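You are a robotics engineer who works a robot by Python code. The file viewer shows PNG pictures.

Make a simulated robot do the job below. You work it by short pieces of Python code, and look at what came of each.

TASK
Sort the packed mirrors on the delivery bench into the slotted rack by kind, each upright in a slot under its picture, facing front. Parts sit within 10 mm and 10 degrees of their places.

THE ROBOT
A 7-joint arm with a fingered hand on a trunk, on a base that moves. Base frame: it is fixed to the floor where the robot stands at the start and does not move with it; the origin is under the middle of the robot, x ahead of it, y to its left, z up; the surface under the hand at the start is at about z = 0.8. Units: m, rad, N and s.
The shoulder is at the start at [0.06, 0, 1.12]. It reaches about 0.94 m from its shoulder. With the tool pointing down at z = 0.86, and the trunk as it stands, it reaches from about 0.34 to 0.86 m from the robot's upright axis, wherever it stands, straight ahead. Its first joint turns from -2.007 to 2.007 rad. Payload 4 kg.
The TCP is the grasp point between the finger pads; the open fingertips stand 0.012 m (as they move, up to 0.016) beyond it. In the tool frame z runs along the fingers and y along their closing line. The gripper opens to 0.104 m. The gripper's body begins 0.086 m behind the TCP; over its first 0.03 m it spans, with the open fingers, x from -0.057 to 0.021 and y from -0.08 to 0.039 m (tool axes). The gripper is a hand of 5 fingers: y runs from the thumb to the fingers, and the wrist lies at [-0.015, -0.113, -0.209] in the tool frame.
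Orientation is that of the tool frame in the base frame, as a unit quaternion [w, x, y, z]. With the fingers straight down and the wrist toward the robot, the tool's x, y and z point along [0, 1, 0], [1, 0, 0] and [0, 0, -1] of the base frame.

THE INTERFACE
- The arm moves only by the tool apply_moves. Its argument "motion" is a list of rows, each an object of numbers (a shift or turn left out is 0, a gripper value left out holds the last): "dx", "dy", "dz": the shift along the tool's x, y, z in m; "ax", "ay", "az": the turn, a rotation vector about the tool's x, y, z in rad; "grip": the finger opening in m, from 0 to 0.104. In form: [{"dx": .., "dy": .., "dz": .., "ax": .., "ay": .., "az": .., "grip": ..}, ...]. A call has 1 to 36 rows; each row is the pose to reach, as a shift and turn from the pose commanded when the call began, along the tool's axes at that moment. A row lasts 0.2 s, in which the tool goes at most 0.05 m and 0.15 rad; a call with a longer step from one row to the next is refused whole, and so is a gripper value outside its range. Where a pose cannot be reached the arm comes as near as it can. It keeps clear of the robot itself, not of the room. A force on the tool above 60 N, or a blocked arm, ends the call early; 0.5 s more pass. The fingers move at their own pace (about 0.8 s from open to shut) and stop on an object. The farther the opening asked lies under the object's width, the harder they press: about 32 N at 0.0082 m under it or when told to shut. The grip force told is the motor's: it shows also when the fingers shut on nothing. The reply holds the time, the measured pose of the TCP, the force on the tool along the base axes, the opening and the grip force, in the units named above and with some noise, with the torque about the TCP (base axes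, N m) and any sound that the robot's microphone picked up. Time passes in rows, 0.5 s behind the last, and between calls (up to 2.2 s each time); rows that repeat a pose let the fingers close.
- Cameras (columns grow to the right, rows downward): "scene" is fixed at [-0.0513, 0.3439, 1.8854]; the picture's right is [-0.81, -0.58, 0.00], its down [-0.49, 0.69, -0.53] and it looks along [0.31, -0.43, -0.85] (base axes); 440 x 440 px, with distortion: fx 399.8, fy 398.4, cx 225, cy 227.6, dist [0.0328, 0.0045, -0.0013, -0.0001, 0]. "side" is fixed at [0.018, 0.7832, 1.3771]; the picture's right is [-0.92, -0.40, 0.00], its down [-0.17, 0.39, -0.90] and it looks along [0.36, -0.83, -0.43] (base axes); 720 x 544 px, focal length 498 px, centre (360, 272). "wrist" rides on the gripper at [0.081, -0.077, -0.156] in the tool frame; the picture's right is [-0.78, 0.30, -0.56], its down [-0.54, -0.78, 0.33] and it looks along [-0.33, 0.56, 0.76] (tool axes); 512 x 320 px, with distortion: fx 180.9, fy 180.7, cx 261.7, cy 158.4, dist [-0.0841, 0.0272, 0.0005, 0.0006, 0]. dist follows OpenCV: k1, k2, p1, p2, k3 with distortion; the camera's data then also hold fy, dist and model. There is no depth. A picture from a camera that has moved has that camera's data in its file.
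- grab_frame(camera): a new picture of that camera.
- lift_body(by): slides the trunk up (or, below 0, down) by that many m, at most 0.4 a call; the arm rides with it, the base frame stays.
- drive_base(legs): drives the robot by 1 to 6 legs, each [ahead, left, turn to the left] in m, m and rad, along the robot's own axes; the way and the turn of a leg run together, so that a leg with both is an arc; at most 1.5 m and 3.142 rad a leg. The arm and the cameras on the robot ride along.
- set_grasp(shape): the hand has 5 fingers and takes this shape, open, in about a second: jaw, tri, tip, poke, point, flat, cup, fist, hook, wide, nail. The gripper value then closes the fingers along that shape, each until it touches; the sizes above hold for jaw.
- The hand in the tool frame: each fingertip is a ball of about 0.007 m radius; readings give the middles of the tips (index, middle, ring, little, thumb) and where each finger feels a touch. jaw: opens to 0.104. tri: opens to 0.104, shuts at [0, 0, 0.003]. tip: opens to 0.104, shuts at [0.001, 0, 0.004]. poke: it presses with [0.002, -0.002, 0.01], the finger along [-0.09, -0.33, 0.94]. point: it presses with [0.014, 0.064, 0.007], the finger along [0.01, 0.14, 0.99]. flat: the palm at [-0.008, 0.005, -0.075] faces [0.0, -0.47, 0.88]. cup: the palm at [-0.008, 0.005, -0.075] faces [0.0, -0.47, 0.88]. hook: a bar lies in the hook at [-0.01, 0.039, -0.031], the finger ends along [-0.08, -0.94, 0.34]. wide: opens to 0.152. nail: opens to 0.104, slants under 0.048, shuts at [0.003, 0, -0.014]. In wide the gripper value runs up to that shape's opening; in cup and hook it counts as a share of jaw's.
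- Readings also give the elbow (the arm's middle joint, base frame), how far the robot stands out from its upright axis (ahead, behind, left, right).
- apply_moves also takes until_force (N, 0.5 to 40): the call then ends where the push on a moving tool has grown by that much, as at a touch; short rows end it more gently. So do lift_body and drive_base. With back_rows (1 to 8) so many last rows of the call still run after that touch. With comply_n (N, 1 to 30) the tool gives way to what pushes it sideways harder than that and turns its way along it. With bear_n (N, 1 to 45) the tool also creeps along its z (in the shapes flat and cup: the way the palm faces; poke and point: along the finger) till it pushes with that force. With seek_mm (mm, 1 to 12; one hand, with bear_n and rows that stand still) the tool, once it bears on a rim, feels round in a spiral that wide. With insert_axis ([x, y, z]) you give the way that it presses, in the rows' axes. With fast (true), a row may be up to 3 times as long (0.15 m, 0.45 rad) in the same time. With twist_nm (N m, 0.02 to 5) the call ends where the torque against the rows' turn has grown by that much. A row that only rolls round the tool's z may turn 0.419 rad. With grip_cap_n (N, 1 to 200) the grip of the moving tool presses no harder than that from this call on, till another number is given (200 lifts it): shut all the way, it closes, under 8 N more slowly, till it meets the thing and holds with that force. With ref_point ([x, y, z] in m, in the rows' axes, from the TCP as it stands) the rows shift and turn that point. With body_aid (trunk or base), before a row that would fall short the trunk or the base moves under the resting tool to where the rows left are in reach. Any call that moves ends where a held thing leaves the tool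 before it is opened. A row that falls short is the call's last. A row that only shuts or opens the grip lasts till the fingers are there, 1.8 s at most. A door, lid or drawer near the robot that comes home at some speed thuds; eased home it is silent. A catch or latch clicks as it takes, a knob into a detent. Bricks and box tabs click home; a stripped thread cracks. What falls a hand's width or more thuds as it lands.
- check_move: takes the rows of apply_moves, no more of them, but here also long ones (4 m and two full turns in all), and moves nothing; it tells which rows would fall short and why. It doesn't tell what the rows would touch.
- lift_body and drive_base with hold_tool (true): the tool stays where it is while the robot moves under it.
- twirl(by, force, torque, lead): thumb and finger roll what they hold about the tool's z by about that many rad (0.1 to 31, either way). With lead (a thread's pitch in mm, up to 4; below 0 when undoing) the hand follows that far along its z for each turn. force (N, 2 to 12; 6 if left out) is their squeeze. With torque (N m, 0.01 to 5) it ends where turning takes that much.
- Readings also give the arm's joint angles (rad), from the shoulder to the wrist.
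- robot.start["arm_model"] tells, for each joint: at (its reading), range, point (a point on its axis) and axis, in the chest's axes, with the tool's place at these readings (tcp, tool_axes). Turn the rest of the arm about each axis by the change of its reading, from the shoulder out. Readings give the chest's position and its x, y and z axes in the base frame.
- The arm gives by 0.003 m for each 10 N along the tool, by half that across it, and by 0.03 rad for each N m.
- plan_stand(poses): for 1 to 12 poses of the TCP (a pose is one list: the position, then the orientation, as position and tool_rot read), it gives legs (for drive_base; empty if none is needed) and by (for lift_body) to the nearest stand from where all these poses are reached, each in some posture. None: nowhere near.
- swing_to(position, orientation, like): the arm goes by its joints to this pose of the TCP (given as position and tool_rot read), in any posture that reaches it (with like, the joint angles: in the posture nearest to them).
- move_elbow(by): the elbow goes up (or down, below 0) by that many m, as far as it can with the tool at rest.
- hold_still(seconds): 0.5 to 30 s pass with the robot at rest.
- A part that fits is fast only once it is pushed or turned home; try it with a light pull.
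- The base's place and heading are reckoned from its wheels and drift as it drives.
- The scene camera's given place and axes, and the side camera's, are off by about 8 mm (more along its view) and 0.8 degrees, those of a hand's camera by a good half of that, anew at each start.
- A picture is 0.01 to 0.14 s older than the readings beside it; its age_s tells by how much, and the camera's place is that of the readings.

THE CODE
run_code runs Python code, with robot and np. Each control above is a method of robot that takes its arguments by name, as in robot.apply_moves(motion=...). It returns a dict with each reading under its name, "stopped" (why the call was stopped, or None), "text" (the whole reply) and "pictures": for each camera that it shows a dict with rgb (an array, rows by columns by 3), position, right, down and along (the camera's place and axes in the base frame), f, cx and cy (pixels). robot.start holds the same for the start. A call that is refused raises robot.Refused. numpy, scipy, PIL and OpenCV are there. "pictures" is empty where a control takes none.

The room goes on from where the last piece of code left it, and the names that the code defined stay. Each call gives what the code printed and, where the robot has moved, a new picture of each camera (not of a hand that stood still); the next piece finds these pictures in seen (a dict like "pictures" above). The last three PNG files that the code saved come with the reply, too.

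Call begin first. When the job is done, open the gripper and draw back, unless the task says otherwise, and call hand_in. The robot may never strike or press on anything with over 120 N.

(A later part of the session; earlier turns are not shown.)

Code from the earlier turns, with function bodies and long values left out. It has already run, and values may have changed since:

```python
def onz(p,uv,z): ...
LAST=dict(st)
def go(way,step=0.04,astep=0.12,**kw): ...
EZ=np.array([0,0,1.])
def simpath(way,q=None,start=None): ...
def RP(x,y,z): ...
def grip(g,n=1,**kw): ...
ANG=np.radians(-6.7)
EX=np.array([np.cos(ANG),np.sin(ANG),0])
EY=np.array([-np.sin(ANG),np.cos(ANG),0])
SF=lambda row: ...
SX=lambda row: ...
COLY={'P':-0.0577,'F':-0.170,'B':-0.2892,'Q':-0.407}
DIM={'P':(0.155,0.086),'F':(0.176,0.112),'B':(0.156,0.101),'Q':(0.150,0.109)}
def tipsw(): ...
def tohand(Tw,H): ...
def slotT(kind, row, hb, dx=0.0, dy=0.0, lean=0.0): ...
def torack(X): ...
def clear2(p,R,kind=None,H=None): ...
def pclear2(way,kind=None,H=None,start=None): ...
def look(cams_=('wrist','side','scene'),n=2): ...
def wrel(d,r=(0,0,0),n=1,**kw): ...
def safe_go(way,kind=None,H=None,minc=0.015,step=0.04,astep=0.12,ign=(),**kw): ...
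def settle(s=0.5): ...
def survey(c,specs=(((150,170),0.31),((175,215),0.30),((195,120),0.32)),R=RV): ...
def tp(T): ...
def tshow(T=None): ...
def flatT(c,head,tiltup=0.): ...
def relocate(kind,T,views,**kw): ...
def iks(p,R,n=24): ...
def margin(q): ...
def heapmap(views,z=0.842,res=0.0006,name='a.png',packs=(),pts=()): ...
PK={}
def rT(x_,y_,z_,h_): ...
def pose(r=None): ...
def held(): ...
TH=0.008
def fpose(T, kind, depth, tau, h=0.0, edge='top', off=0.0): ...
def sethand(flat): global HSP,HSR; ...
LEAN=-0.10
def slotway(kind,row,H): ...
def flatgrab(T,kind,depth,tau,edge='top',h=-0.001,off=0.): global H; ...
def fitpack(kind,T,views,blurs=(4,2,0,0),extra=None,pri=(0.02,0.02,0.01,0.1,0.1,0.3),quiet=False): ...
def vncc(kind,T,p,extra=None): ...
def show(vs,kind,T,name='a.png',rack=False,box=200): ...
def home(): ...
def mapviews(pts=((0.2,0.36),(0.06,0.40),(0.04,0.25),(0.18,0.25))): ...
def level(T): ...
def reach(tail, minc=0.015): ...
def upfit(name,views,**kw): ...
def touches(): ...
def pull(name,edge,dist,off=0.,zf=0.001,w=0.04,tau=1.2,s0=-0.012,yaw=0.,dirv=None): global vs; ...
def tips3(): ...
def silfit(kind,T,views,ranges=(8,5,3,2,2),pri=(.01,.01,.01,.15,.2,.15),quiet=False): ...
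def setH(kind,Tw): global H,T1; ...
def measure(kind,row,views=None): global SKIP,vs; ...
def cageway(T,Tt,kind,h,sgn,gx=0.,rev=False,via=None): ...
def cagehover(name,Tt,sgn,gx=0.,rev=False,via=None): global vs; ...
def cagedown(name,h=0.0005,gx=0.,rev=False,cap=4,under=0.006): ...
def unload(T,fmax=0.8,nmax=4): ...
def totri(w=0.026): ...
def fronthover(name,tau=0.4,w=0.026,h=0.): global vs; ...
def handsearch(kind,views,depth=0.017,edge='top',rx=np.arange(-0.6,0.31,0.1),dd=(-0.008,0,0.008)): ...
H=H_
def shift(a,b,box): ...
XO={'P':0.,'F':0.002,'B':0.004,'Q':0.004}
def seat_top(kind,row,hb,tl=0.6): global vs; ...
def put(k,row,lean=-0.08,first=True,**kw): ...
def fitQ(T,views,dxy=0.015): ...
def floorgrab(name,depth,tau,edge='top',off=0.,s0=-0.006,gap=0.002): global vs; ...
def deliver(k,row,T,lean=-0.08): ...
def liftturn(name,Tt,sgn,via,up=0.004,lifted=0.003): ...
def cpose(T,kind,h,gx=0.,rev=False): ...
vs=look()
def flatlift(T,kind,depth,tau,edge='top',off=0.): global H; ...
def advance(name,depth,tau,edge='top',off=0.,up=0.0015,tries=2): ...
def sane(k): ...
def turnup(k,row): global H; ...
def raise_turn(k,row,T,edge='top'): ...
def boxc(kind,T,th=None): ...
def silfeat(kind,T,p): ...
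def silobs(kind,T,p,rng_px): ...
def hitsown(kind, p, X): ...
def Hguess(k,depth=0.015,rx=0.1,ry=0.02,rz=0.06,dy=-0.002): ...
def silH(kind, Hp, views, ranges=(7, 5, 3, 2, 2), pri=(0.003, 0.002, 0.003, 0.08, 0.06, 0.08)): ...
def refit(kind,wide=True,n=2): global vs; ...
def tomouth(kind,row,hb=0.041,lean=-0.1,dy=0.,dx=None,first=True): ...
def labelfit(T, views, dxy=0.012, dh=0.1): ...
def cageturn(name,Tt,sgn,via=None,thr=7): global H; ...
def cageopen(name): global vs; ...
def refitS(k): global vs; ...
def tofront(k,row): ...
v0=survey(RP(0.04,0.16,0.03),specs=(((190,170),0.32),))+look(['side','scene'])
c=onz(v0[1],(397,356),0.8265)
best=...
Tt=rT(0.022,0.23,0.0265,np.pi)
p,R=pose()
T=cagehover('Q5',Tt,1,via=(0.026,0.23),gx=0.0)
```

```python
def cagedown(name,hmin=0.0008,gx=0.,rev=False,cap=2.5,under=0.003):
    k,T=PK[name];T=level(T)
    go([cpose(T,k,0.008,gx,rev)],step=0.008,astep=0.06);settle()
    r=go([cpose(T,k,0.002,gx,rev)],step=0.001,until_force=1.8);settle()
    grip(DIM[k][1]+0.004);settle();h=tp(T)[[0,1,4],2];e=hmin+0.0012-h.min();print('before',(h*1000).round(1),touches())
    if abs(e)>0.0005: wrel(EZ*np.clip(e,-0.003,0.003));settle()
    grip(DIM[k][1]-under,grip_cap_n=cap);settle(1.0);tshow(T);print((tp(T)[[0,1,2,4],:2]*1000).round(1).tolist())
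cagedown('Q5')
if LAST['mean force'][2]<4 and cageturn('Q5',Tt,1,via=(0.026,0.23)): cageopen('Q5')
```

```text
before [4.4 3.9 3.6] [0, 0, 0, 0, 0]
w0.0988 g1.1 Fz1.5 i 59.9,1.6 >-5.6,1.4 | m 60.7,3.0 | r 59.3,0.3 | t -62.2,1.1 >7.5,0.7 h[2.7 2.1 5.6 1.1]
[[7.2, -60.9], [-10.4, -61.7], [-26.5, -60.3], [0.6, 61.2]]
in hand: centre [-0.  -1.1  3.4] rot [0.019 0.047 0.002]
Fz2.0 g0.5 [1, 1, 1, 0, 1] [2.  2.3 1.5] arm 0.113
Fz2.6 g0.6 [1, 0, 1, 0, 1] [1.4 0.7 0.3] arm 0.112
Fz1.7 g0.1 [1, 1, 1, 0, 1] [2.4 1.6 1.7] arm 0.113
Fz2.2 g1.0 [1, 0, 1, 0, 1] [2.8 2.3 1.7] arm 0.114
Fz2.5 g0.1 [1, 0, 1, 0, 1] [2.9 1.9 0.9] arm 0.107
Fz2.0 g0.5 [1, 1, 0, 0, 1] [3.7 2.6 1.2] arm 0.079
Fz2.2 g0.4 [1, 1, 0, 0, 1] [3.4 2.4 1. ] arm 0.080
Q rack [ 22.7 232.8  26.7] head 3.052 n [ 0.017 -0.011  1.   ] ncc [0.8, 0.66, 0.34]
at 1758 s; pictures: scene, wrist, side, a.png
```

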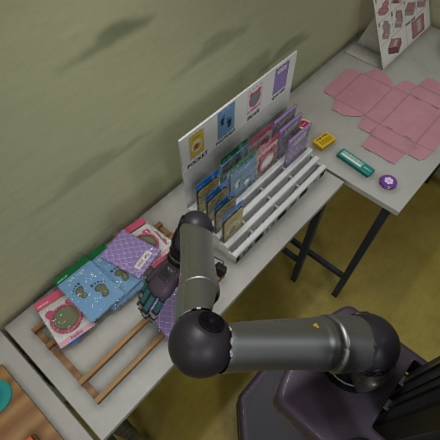

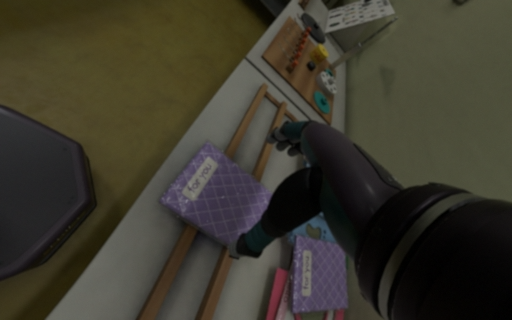

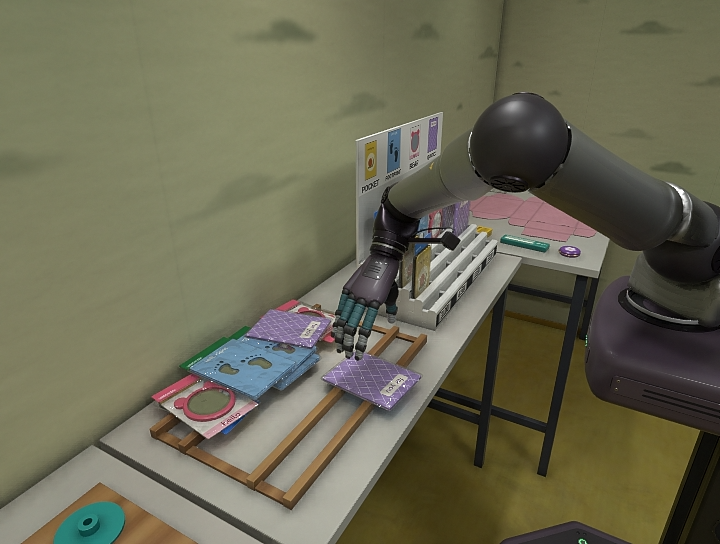

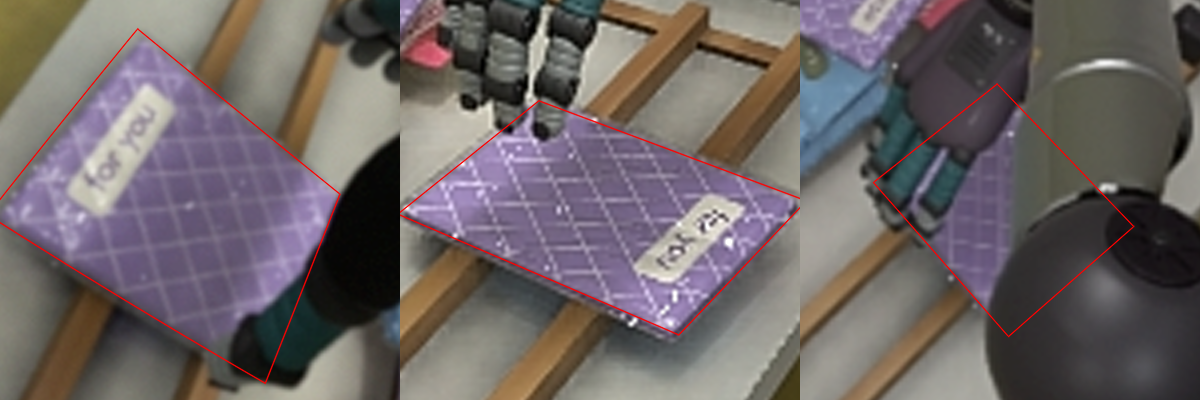

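```python
def floorgrab(name,depth,tau,edge='top',off=0.,s0=-0.004,gap=0.0025):
    global vs
    k,T=PK[name];T=level(T);h=0.0225+0.8-(T[0][2]-TH/2)
    go([fpose(T,k,s0,tau,h+0.004,edge,off)],step=0.008);settle()
    r=go([fpose(T,k,s0,tau,h-0.007,edge,off)],step=0.001,until_force=1.5);settle()
    print('floor',bool(r['stopped']),touches(),'tips z',(torack(tipsw()[[0,1,4]])[:,2]*1000).round(1),'Fz',LAST['mean force'][2])
    assert r['stopped'] and not touches()[4]
    wrel(EZ*(gap+max(0,LAST['mean force'][2])*0.0003));settle()
    d=fpose(T,k,depth,tau,0,edge,off)[0]-fpose(T,k,s0,tau,0,edge,off)[0]
    r=wrel(d,n=int(np.linalg.norm(d)/0.002),until_force=2.0);settle();print('in',bool(r['stopped']),touches(),(tp(T)[[0,1,4]]*1000).round(1).tolist())
    ok=not r['stopped']
    if not ok and not touches()[4]: ok=advance(name,depth,tau,edge,off,up=0.0012,tries=1)
    vs=look();T2=fitpack(k,T,vs,blurs=(3,1.5,0),pri=(.01,.01,.002,.03,.03,.1));mvd=np.linalg.norm((T2[0]-T[0])[:2]);print('moved %.1f'%(mvd*1000))
    return ok and mvd<0.004
safe_go([(pose()[0]+EZ*0.05+EY*0.03,pose()[1])],ign=('heap',))
k='Q';T=fronthover('Q5',0.88,w=0.030,h=0.006)
if floorgrab('Q5',0.025,0.88) and flatlift(T,k,0.025,0.88): deliver('Q',2,T)
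```

```text
swing 1.0 0.105 0.2 [-0.45  0.17  0.15  2.11 -0.07  0.83 -2.42] -> [-0.419, 0.168, 0.176, 2.115, -0.077, 0.822, -2.412]
Q rack [ 23.6 232.7  26.8] head 3.050 n [ 0.01  -0.006  1.   ] ncc [0.79, 0.72, 0.62, 0.65]
[-0.508, 0.651, 0.082, 2.154, -0.258, 0.309, -2.236]
floor True [0, 0, 0, 0, 0] tips z [ 8.6  8.  37.7] Fz 0.08
in False [0, 0, 0, 0, 0] [[64.6, 9.3, -17.5], [64.2, -9.7, -18.2], [31.1, -0.4, 11.5]]
Q rack [ 22.3 233.4  27.5] head 3.041 n [ 0.017 -0.006  1.   ] ncc [0.54, 0.41, 0.5]
moved 1.5
w0.0198 g6.3 Fz0.7 i 17.7,4.3 >0.5,-11.5 | m 13.9,3.2 >-2.5,-3.8 | r -6.1,-65.3 | t -15.9,2.4 >4.0,4.4 
w0.0131 g5.8 Fz0.1 i 12.2,1.8 >-5.3,-2.1 | m 11.6,3.3 >-5.0,-2.4 | r -4.4,-66.3 | t -12.0,1.7 >6.2,3.7 
w0.0090 g5.9 Fz-0.8 i 10.4,3.0 >-5.9,1.0 | m 8.9,2.9 >-4.5,0.9 | r -4.4,-66.3 | t -11.0,3.0 >6.4,-0.4 
t1792 w6.2 g12.9 7.8 9.4 3.0* | -8.4 9.3 4.1* | 0.9 -10.7 2.8*
t1794 w6.7 g12.6 7.8 9.4 3.0* | -8.4 9.3 4.1* | 0.9 -10.7 2.8*
swing 1.06 0.07 0.04 [-0.17  0.01  0.02  1.96 -0.22  0.55  0.34] -> [-0.145, 0.012, 0.047, 1.96, -0.215, 0.541, 0.332]
sil [('wr', 32, 0.73), ('si', 34, 0.19), ('sc', 25, 0.23)] pinch [51.5  2.7 -1.2] rot [-0.032  0.08  -0.011] bot [ 40.9 166.7 192.3] [ 0.013 -0.031 -0.079] g 13.0
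t1799 w6.6 g13.0 7.8 9.4 3.0* | -8.4 9.3 4.1* | 0.9 -10.7 2.8*
sil [('wr', 39, 0.49), ('si', 29, 0.37), ('sc', 23, 0.17)] pinch [54.8 -1.7 -5.4] rot [-0.06   0.061  0.001] bot [ -21.2 -404.5   87.6] [-0.017 -0.076  0.019] g 13.4
sil [('wr', 28, 0.6), ('si', 28, 0.25), ('sc', 20, 0.24)] pinch [54.7 -0.3 -5.4] rot [-0.064  0.045 -0.004] bot [  41.6 -408.4   93.9] [ 0.007 -0.108  0.016] g 12.7
t1806 w6.5 g12.7 7.8 8.9 2.1* | -8.4 8.6 4.0* | 0.6 -10.9 2.5*
sil [('wr', 25, 0.45), ('si', 20, 0.23), ('sc', 18, 0.17)] pinch [54.4 -0.5 -4. ] rot [-0.047  0.057  0.002] bot [  54.1 -405.8   87.1] [-0.005 -0.065 -0.014] g 12.9
sil [('wr', 27, 0.44), ('si', 24, 0.29), ('sc', 20, 0.22)] pinch [55.8 -0.6 -4.4] rot [-0.054  0.06  -0.003] bot [  56.8 -407.3   75. ] [ 0.005 -0.084 -0.001] g 13.0
[(33, -0.6, -0.1, -0.2), (27, -0.7, -0.4, 0.1), (24, -0.5, -0.7, -0.2)] end, dx,dy 0 0
True
floor at hb 3.5 [-2.6 -0.1  3.1]
None [-0.2 -0.1 -0.4] [[72.7, -400.5, 170.4], [72.4, -417.4, 169.9], [47.6, -408.6, 154.7]]
sil [('wrist', 16, 0.3), ('side', 19, 0.23), ('scene', 14, 0.21)]
PLACED Q 2 err mm [ 2.4 -2.  -5.1] deg [ 1.9 -0.3  0.6]
at 1849 s; pictures: scene, wrist, side, b.png, a.png
```

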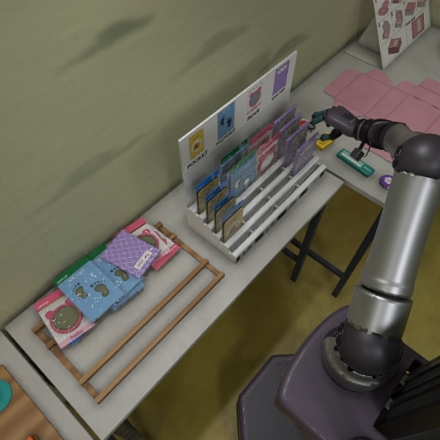

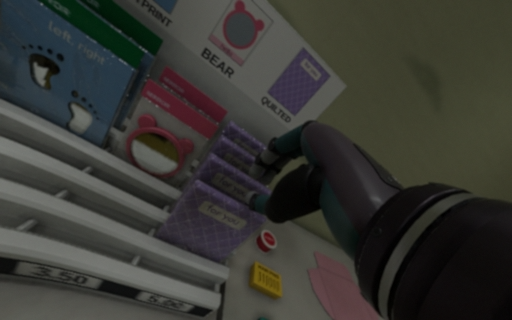

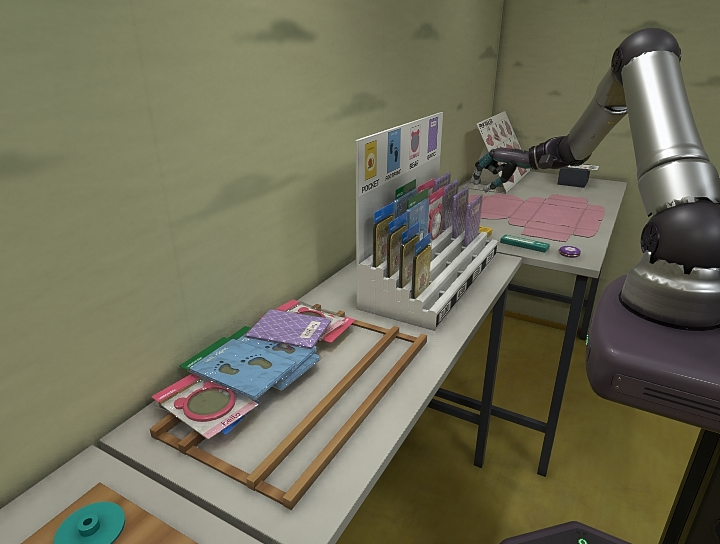

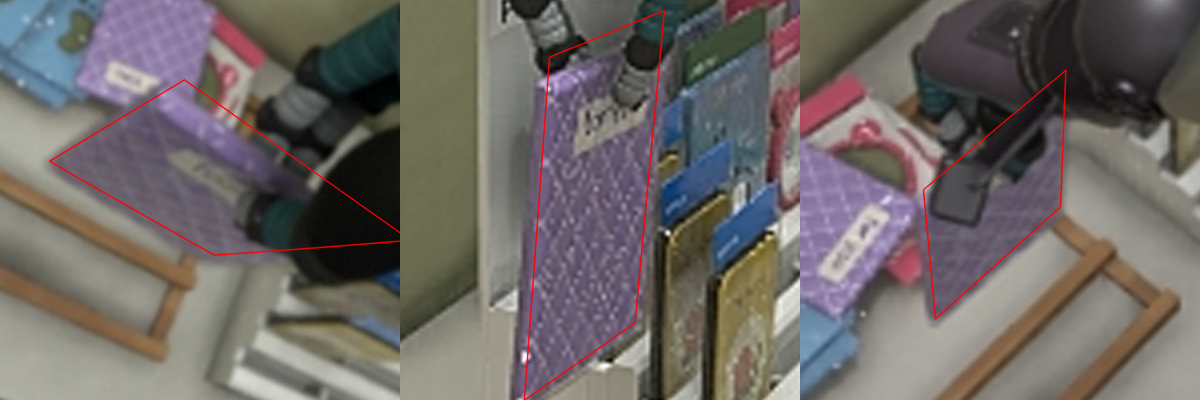

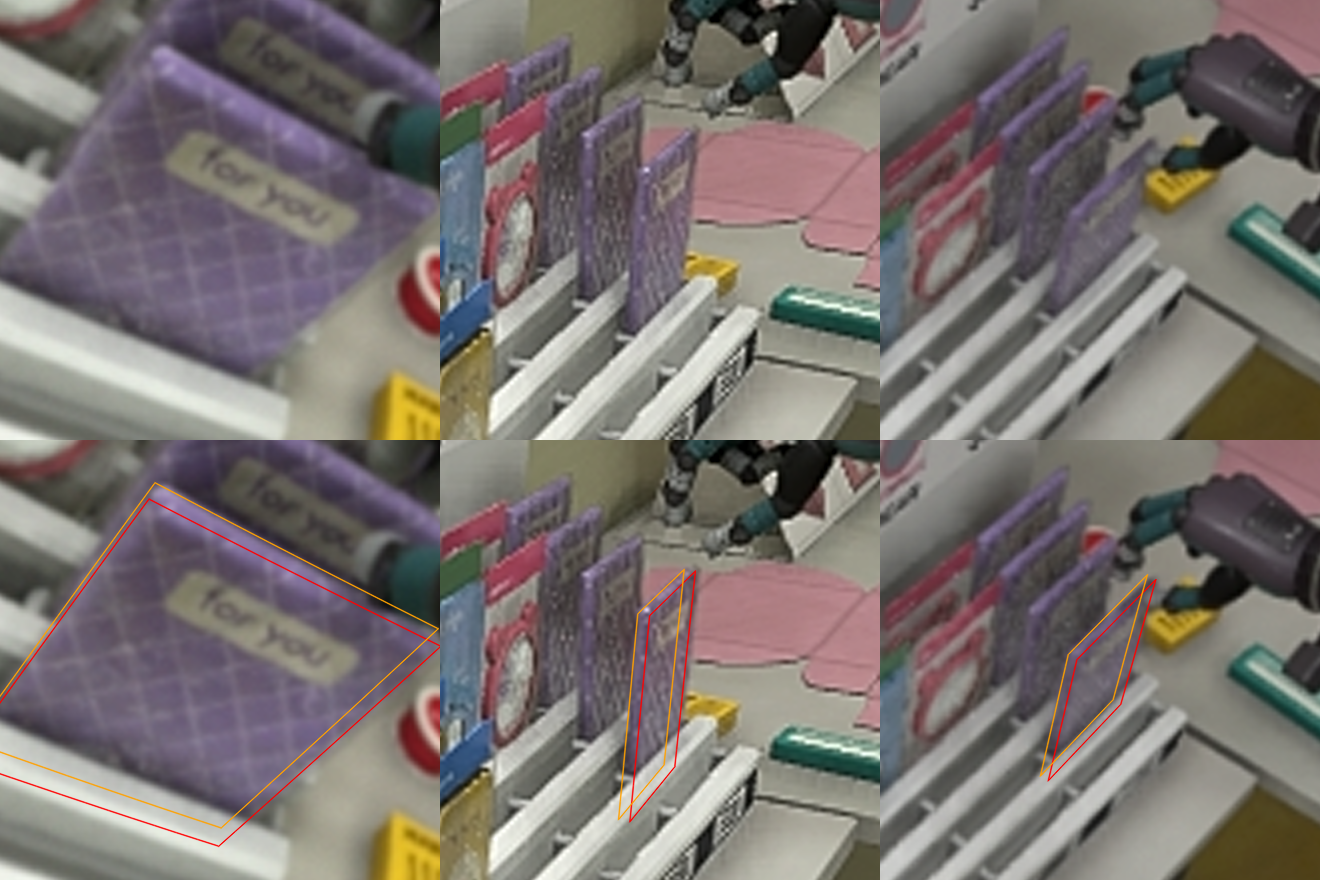

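```python
del PK['Q5'];XO['Q']=0.003
home();MV=mapviews(((0.22,0.40),(0.2,0.28),(0.17,0.22)))
upfit('F1',MV);PK['Q3']=('Q',labelfit(PK['Q3'][1],MV,dxy=0.003));heapmap(MV,z=0.84,packs=list(PK.values()),name='b.png')
home();Tt=rT(0.192,0.199,0.045,np.pi)
T=cagehover('Q3',Tt,0,gx=0.012,rev=True)
```

```text
swing 0.7 0.049 0.19 [-0.23  0.38 -0.01  1.68 -0.18  0.71  0.98] -> [-0.229, 0.377, -0.009, 1.689, -0.187, 0.707, 0.979]
F rack [241.3 339.8  45.4] head -0.014 n [0.01  0.015 1.   ] ncc [0.94, 0.92, 0.91, 0.84, 0.94]
Q rack [237.3 190.8  45.1] head -2.928 n [ 0.017 -0.008  1.   ] ncc [0.57, 0.76, 0.81, 0.66, 0.77]
swing 0.9 0.053 0.0 [-0.21  0.38  0.01  1.69 -0.19  0.71  0.99] -> [-0.208, 0.377, 0.017, 1.688, -0.204, 0.714, 0.991]
{'heap': (-0.012, 0), 'wall': (0.01, 1), 'board': (0.108, 0), 'rail4': (0.108, 0)}
way score 1.08 [-0.52  1.22 -0.29  0.95 -0.33  1.3   2.06] 70
Q rack [236.4 190.9  45.4] head -2.932 n [ 0.004 -0.024  1.   ] ncc [0.59, 0.47, 0.56, 0]
[-0.483, 1.206, -0.311, 0.864, -0.375, 1.246, 1.833] (array([-0.5321,  1.2154, -0.3148,  0.9548, -0.3074,  1.2981,  2.0529]), np.float64(3.4783968896393606e-05), np.float64(0.07234929338280538), np.float64(0.5890198149739023))
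at 1873 s; pictures: scene, wrist, side, b.png, a.png
```

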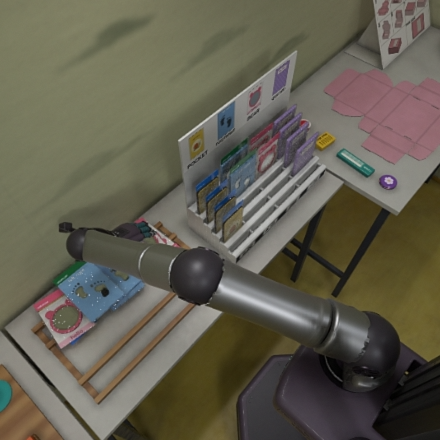

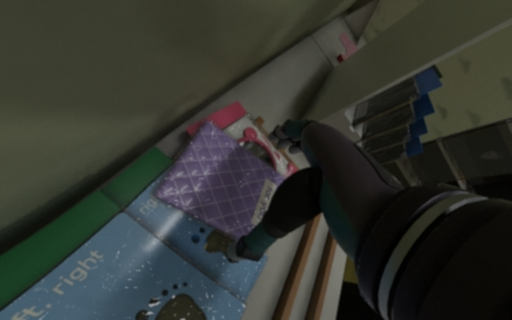

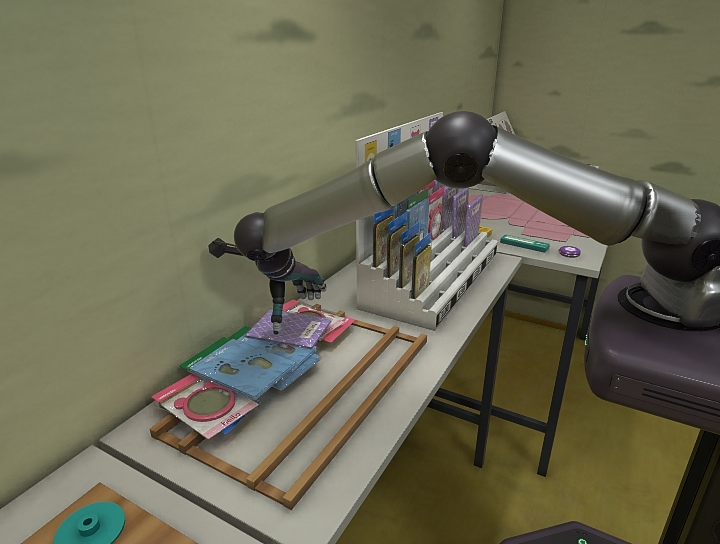

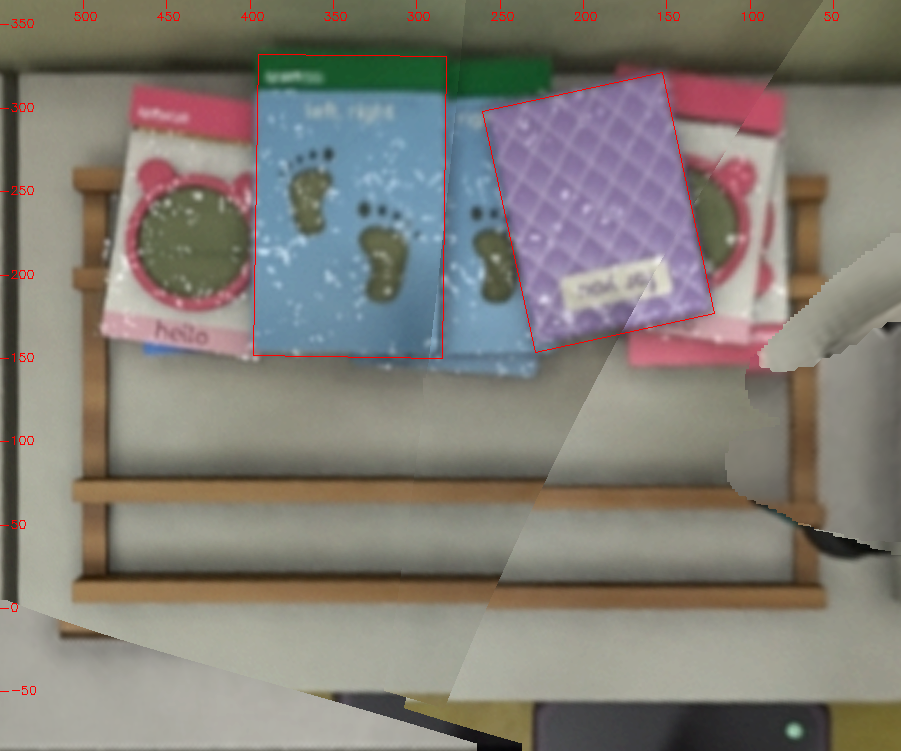

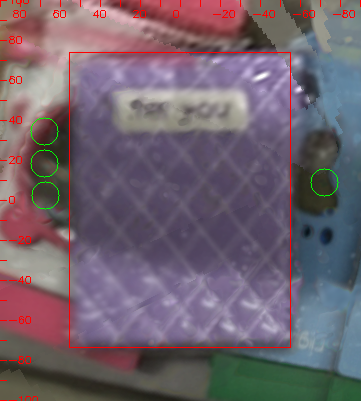

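```python
cagedown('Q3',gx=0.012,rev=True)
if LAST['mean force'][2]<4 and cageturn('Q3',Tt,0,via=(0.193,0.197)): cageopen('Q3')
```

```text
before [4.  2.1 2.6] [0, 0, 0, 0, 0]
w0.1015 g1.7 Fz1.5 i 60.7,1.0 >-5.8,1.9 | m 60.8,2.2 >-5.5,2.1 | r 58.9,-0.1 >-3.3,5.3 | t -61.2,1.1 >6.3,0.7 h[2.1 1.8 4.9 0.7]
[[7.8, 61.9], [24.3, 62.0], [40.5, 60.0], [13.6, -60.0]]
in hand: centre [13.2 -1.2  1.9] rot [ 0.08  -0.021  3.139]
Fz2.6 g0.5 [1, 1, 1, 0, 1] [ 0.8  0.5 -1.2] arm 0.130
Fz1.9 g0.9 [1, 1, 1, 0, 1] [2.3 2.  0.1] arm 0.117
Fz0.6 g0.9 [1, 1, 1, 0, 1] [2.4 2.1 0.2] arm 0.118
Q rack [193.1 197.5  45.1] head 3.126 n [ 0.007 -0.02   1.   ] ncc [0.57, 0.57, 0]
at 1892 s; pictures: scene, wrist, side, a.png
```

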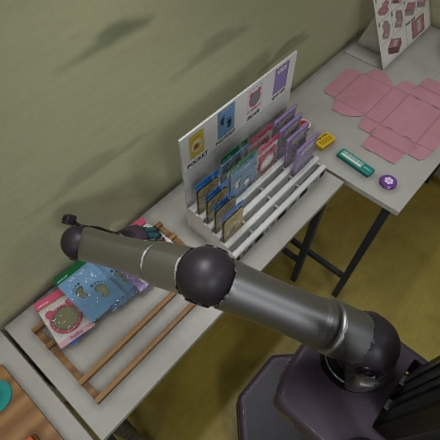

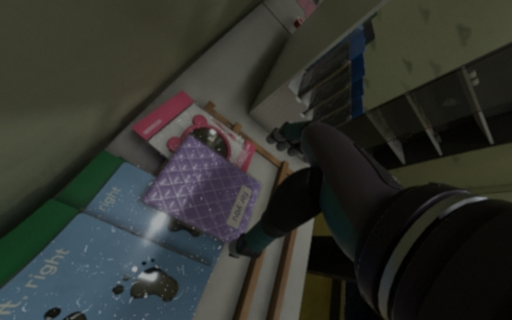

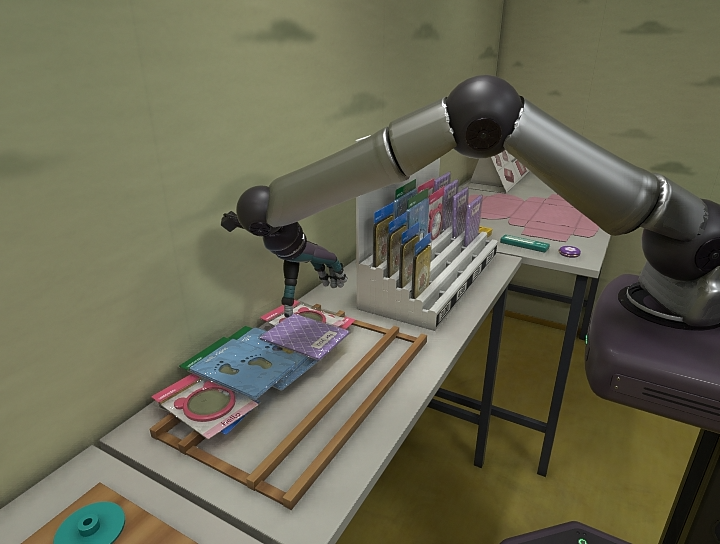

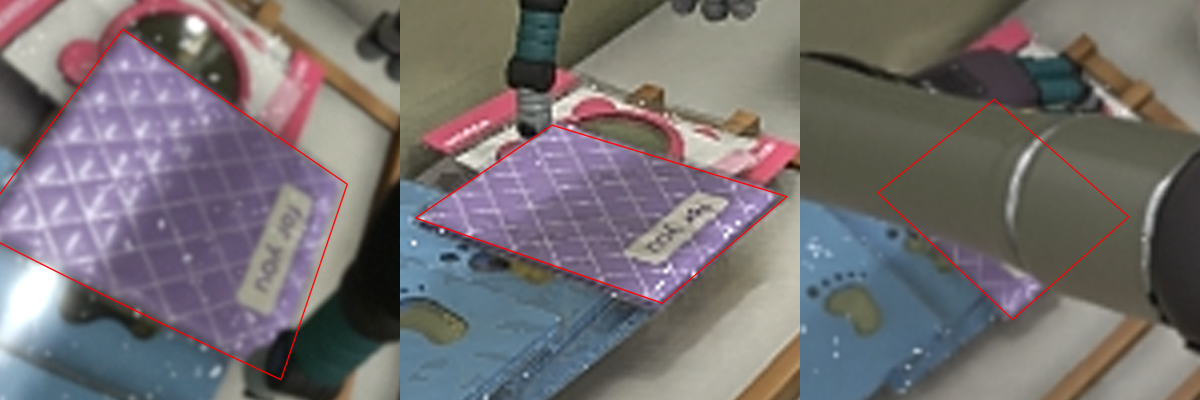

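```python
def fronthover(name,tau=0.4,w=0.026,h=0.,s0=-0.025):
    global vs
    k,T=PK[name];T=level(T)
    p,R=pose();b=torack(p)
    if b[0]>0.14: safe_go([(RP(0.12,b[1],max(b[2],0.17)),R)],ign=('heap',),minc=0.005)
    totri(w)
    tail=[fpose(T,k,s0-0.005,tau,0.08),fpose(T,k,s0,tau,h),fpose(T,k,0.017,tau,h)]
    reach(tail);settle();v1=look(['wrist']);T=level(upfit(name,v1,quiet=True))if False else T
    safe_go([fpose(T,k,s0,tau,h+0.02)],ign=('heap',));safe_go(tail[1:2],ign=('heap',),step=0.004,until_force=3);settle();vs=look();T=upfit(name,v1+vs);print(LAST['joint angles']);return level(T)
k='Q';tau=0.8;T=fronthover('Q3',tau,w=0.029,h=0.003,s0=-0.014);show(vs,k,T)
if flatgrab(T,k,0.023,tau,h=0.0) and flatlift(T,k,0.023,tau): print('lifted')
```

```text
swing 1.07 0.075 0.09 [ 0.33  0.64  0.86  1.69 -0.65  0.97 -2.37] -> [0.33, 0.642, 0.871, 1.688, -0.649, 0.979, -2.367]
Q rack [193.9 197.9  45. ] head 3.137 n [ 0.011 -0.008  1.   ] ncc [0.83, 0.58, 0.56, 0.67]
[0.166, 0.916, 0.628, 1.716, -0.887, 0.686, -2.185]
free [[65.5, 10.1, -17.4], [65.6, -8.5, -18.2], [35.0, 0.9, 13.3]]
w0.0288 g0.1 Fz-0.0 i 21.0,3.5 | m 21.6,4.1 | r -7.0,-54.7 | t -22.3,2.9 
w0.0156 g5.6 Fz0.0 i 15.3,4.0 >-0.2,-8.7 | m 12.7,4.1 >-2.8,-3.3 | r -5.8,-64.8 | t -13.7,1.7 >4.9,5.5 
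w0.0116 g6.0 Fz-0.3 i 11.2,2.7 >-4.2,-1.7 | m 11.2,3.9 >-3.8,-2.9 | r -5.3,-65.1 | t -11.4,1.5 >5.6,3.5 
w0.0105 g6.4 Fz-0.6 i 11.2,2.7 >-6.3,-0.1 | m 9.0,2.9 >-5.5,0.2 | r -5.3,-65.1 | t -11.4,1.5 >6.9,0.1 
t1923 w7.2 g13.2 7.5 9.7 3.2* | -9.3 8.8 3.5* | -0.1 -9.5 3.1*
lifted
at 1923 s; pictures: scene, wrist, side, a.png
```

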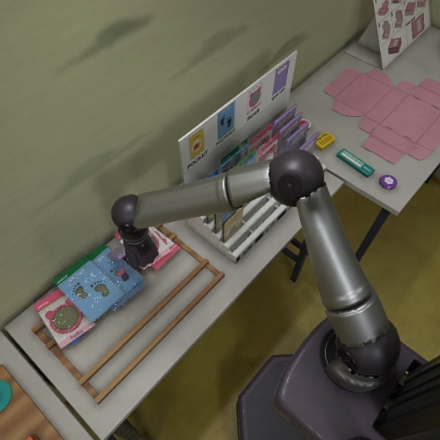

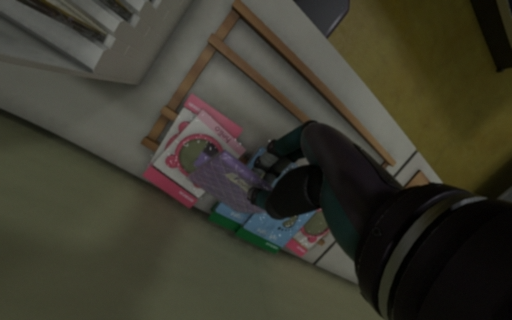

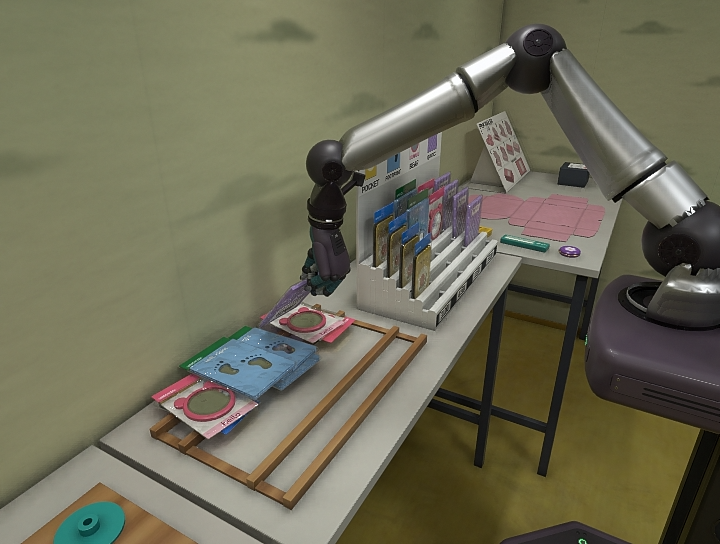

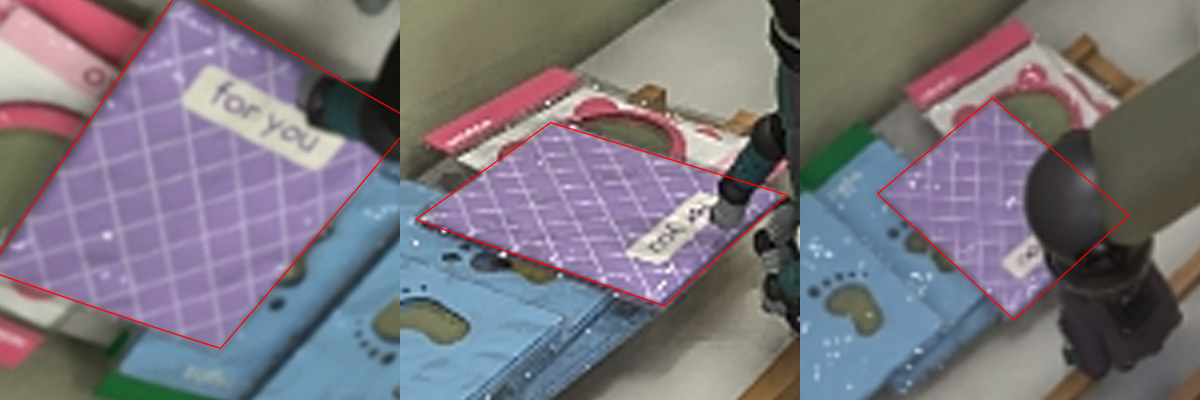

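```python
deliver('Q',1,T)
```

```text
t1926 w7.1 g12.7 7.7 9.1 2.6* | -8.0 9.2 3.5* | -0.1 -9.5 3.1*
swing 1.09 0.078 0.03 [-0.22  0.01 -0.03  1.96 -0.22  0.54  0.34] -> [0.033, 0.01, 0.229, 1.962, -0.227, 0.541, 0.346]
sil [('wr', 39, 0.57), ('si', 34, 0.46), ('sc', 26, 0.31)] pinch [55.2 -0.6 -4. ] rot [-0.033  0.046  0.003] bot [ 37.8 165.6 189.9] [-0.004 -0.034 -0.043] g 12.8
t1930 w8.0 g12.8 7.7 9.1 2.6* | -9.4 9.7 3.0* | 0.2 -10.7 2.6*
{'heap': (0.006, 0), 'rail1': (0.028, 1), 'P2': (0.044, 1), 'rail2': (0.045, 1)} [ 1.1418  0.7756  0.0917  1.2486  0.6713  0.8693 -1.49  ] 9.602831297712174e-05 0.19245335985585205 0.30723994252391135 every row is in reach
fingertips at the last pose, as now bent (base frame): [[0.189, -0.52, 1.001], [0.187, -0.537, 1.002], [0.171, -0.548, 1.07], [0.169, -0.56, 1.076], [0.169, -0.526, 1.002]]
Traceback (most recent call last):
  File "code162", line 1, in <module>
    deliver('Q',1,T)
    ~~~~~~~^^^^^^^^^
  File "code135", line 9, in deliver
    tofront(k,row);tips3()
    ~~~~~~~^^^^^^^
  File "code154", line 7, in tofront
    safe_go(slotway(k,row,H)[:2],k,H,minc=0.010,step=0.03);refit(k);assert sane(k)
    ~~~~~~~^^^^^^^^^^^^^^^^^^^^^^^^^^^^^^^^^^^^^^^^^^^^^^^
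  File "code39", line 13, in safe_go
    print(c,q,e,ac,mm,r['text']);raise RuntimeError('path refused')
                                 ^^^^^^^^^^^^^^^^^^^^^^^^^^^^^^^^^^
RuntimeError: path refused
at 1930 s; pictures: scene, wrist, side, b.png
```

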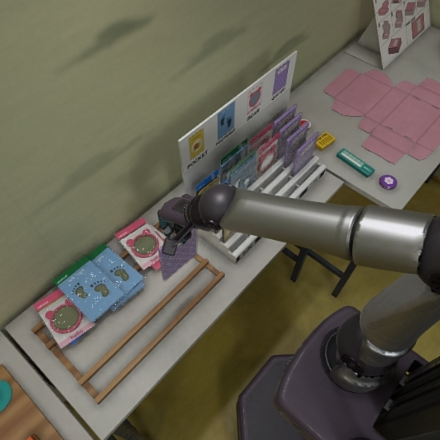

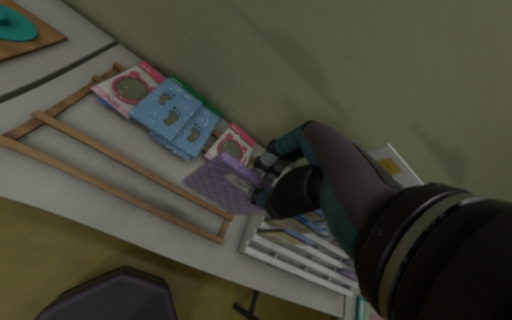

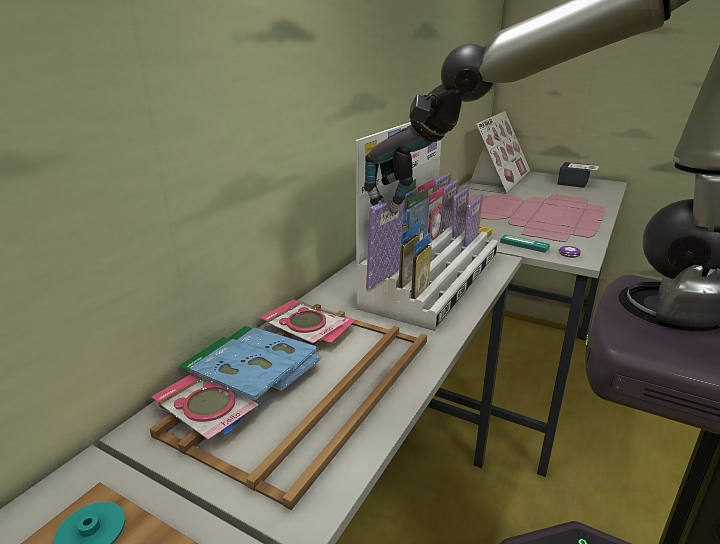

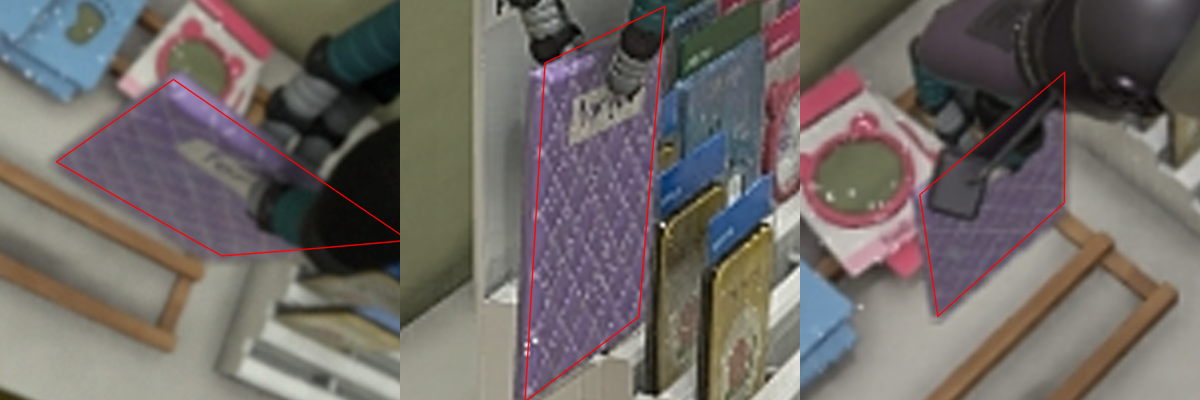

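```python
def slotway(kind,row,H):
    hb=0.06;ht=max(hb,0.115-SF(row))
    def at(x_,y_,h_): return tohand(slotT(kind,row,h_,dx=x_-SX(row),dy=y_-COLY[kind],lean=LEAN*0.5),H)
    return [at(-0.02,0.07,ht),at(-0.02,COLY[kind],ht),tohand(slotT(kind,row,hb,dx=-0.012,lean=LEAN*0.8),H)]
tofront(k,1);tips3()
if sane(k): put(k,1,lean=-0.08)
```

```text
sil [('wr', 31, 0.74), ('si', 28, 0.34), ('sc', 27, 0.16)] pinch [56.5 -0.4 -4. ] rot [0.005 0.071 0.003] bot [ -23.8 -403.4  112.6] [-0.004 -0.008 -0.025] g 13.2
sil [('wr', 29, 0.59), ('si', 30, 0.31), ('sc', 24, 0.16)] pinch [56.9 -0.2 -3.9] rot [0.023 0.07  0.028] bot [   8.  -406.6   72.5] [-0.019 -0.066 -0.002] g 12.7
t1938 w7.9 g12.7 8.3 9.2 3.2* | -9.3 8.6 4.0* | 0.5 -8.9 1.9*
sil [('wr', 26, 0.55), ('si', 29, 0.21), ('sc', 20, 0.19)] pinch [56.9 -0.5 -4.2] rot [0.025 0.08  0.032] bot [  20.8 -405.6   69.9] [-0.005 -0.078 -0.013] g 13.6
sil [('wr', 27, 0.52), ('si', 26, 0.24), ('sc', 21, 0.15)] pinch [56.8 -0.4 -2.8] rot [0.017 0.071 0.033] bot [  24.6 -408.2   55.9] [-0.007 -0.085  0.01 ] g 12.7
[(38, -0.2, 0.6, -0.2), (26, -0.5, 0.6, 0.1)] end, dx,dy 0 0
True
floor at hb -1.0 [-0.2 -1.3  3.4]
None [ 0.2 -0.2  0.2] [[36.4, -398.0, 150.8], [36.2, -416.0, 150.6], [10.9, -406.1, 135.8]]
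sil [('wrist', 16, 0.33), ('side', 19, 0.19), ('scene', 12, 0.16)]
PLACED Q 1 err mm [ 2.1 -0.2 -6.1] deg [1.9 0.9 0.3]
at 1983 s; pictures: scene, wrist, side, a.png
```

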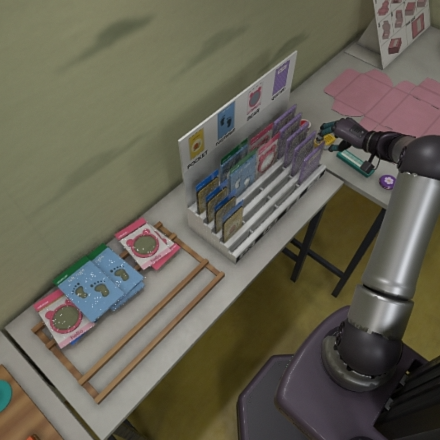

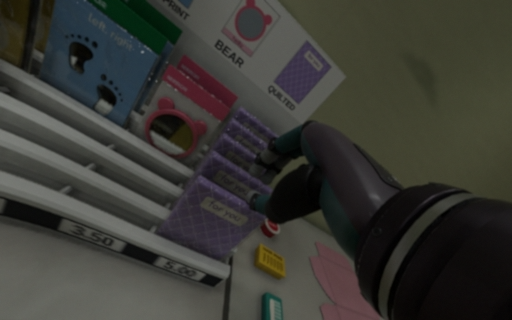

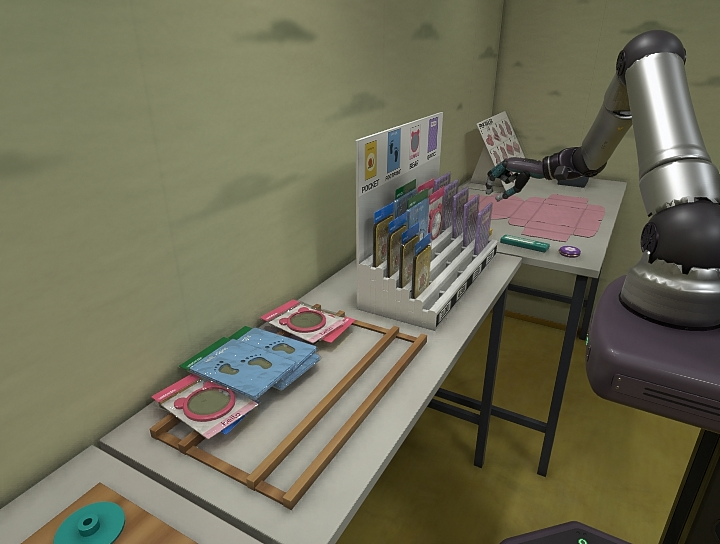

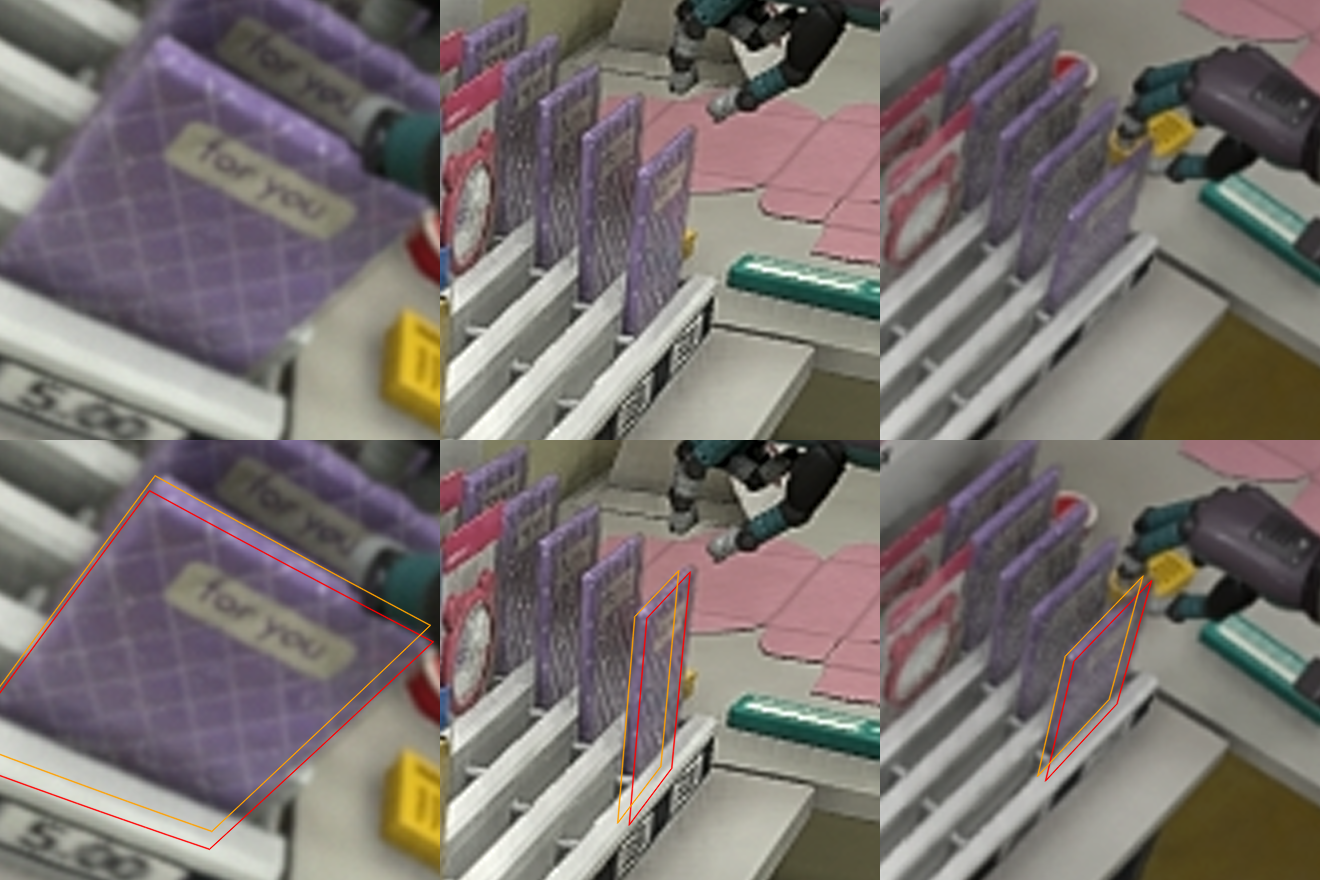

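```python
del PK['Q3']
home();MV=mapviews(((0.22,0.40),(0.2,0.28),(0.17,0.22)));home()
upfit('F1',MV);PK['B4']=('B',relocate('B',rT(0.238,0.135,0.037,-0.15),MV));heapmap(MV,z=0.837,packs=list(PK.values()),name='b.png')
def cagetest(name,Tt,sgn,via,gx=0.,rev=False):
    k,T=PK[name];T=level(T);sh=LAST['shape'];sethand(False)
    way=[cpose(T,k,0.0,gx,rev)]+cageway(T,Tt,k,0.0,sgn,gx,rev,via);c=pclear2(way[1:],start=way[0]);sethand(sh=='tri');res=[]
    for q in iks(*way[0],12):
        q2,e,ac,mm=simpath(way[1:],q=q,start=way[0]);res.append((round(min(mm,margin(q)),2) if e<0.002 else -1,round(ac,3),q.round(1).tolist(),q2.round(1).tolist()))
    print(c,sorted(res,reverse=True)[:1])
for hd in(-3.0,-2.7,-2.4): cagetest('F1',rT(0.187,0.33,0.045,hd),-1,(0.2,0.335),gx=-0.012,rev=True)
```

```text
swing 0.84 0.068 0.15 [-0.38  0.39 -0.2   1.69 -0.07  0.7   0.89] -> [-0.4, 0.387, -0.23, 1.684, -0.04, 0.709, 0.864]
swing 0.89 0.056 0.0 [-0.26  0.38 -0.05  1.69 -0.16  0.71  0.96] -> [-0.274, 0.377, -0.07, 1.686, -0.14, 0.71, 0.939]
F rack [240.7 339.7  46.3] head -0.014 n [0.01  0.014 1.   ] ncc [0.89, 0.96, 0.96, 0.85, 0.94]
B rack [244.5 138.7  36.2] head -0.145 n [-0.007  0.009  1.   ] ncc [0.82, 0.92, 0.91, 0.75, 0.87]
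{'heap': (-0.012, 0), 'wall': (0.037, 14), 'board': (0.167, 1), 'P5': (0.179, 0)} [(np.float64(0.11), np.float64(0.082), [0.0, 1.4, 0.7, 0.8, -0.1, 0.9, -1.4], [-0.8, 1.6, -1.2, 0.4, 0.6, 1.6, 1.8])]
{'heap': (-0.012, 0), 'wall': (0.062, 0), 'board': (0.167, 1), 'P5': (0.179, 0)} [(np.float64(0.6), np.float64(0.082), [-0.0, 1.4, 0.6, 0.8, 0.0, 0.9, -1.5], [-0.9, 1.5, -1.3, 0.7, 0.6, 1.3, 1.5])]
{'heap': (-0.012, 0), 'wall': (0.062, 0), 'board': (0.167, 1), 'P5': (0.179, 0)} [(np.float64(0.73), np.float64(0.082), [0.1, 1.4, 0.9, 0.8, -0.2, 0.9, -1.4], [-1.0, 1.4, -1.1, 1.0, 0.5, 1.0, 1.3])]
at 2000 s; pictures: scene, wrist, side, b.png
```

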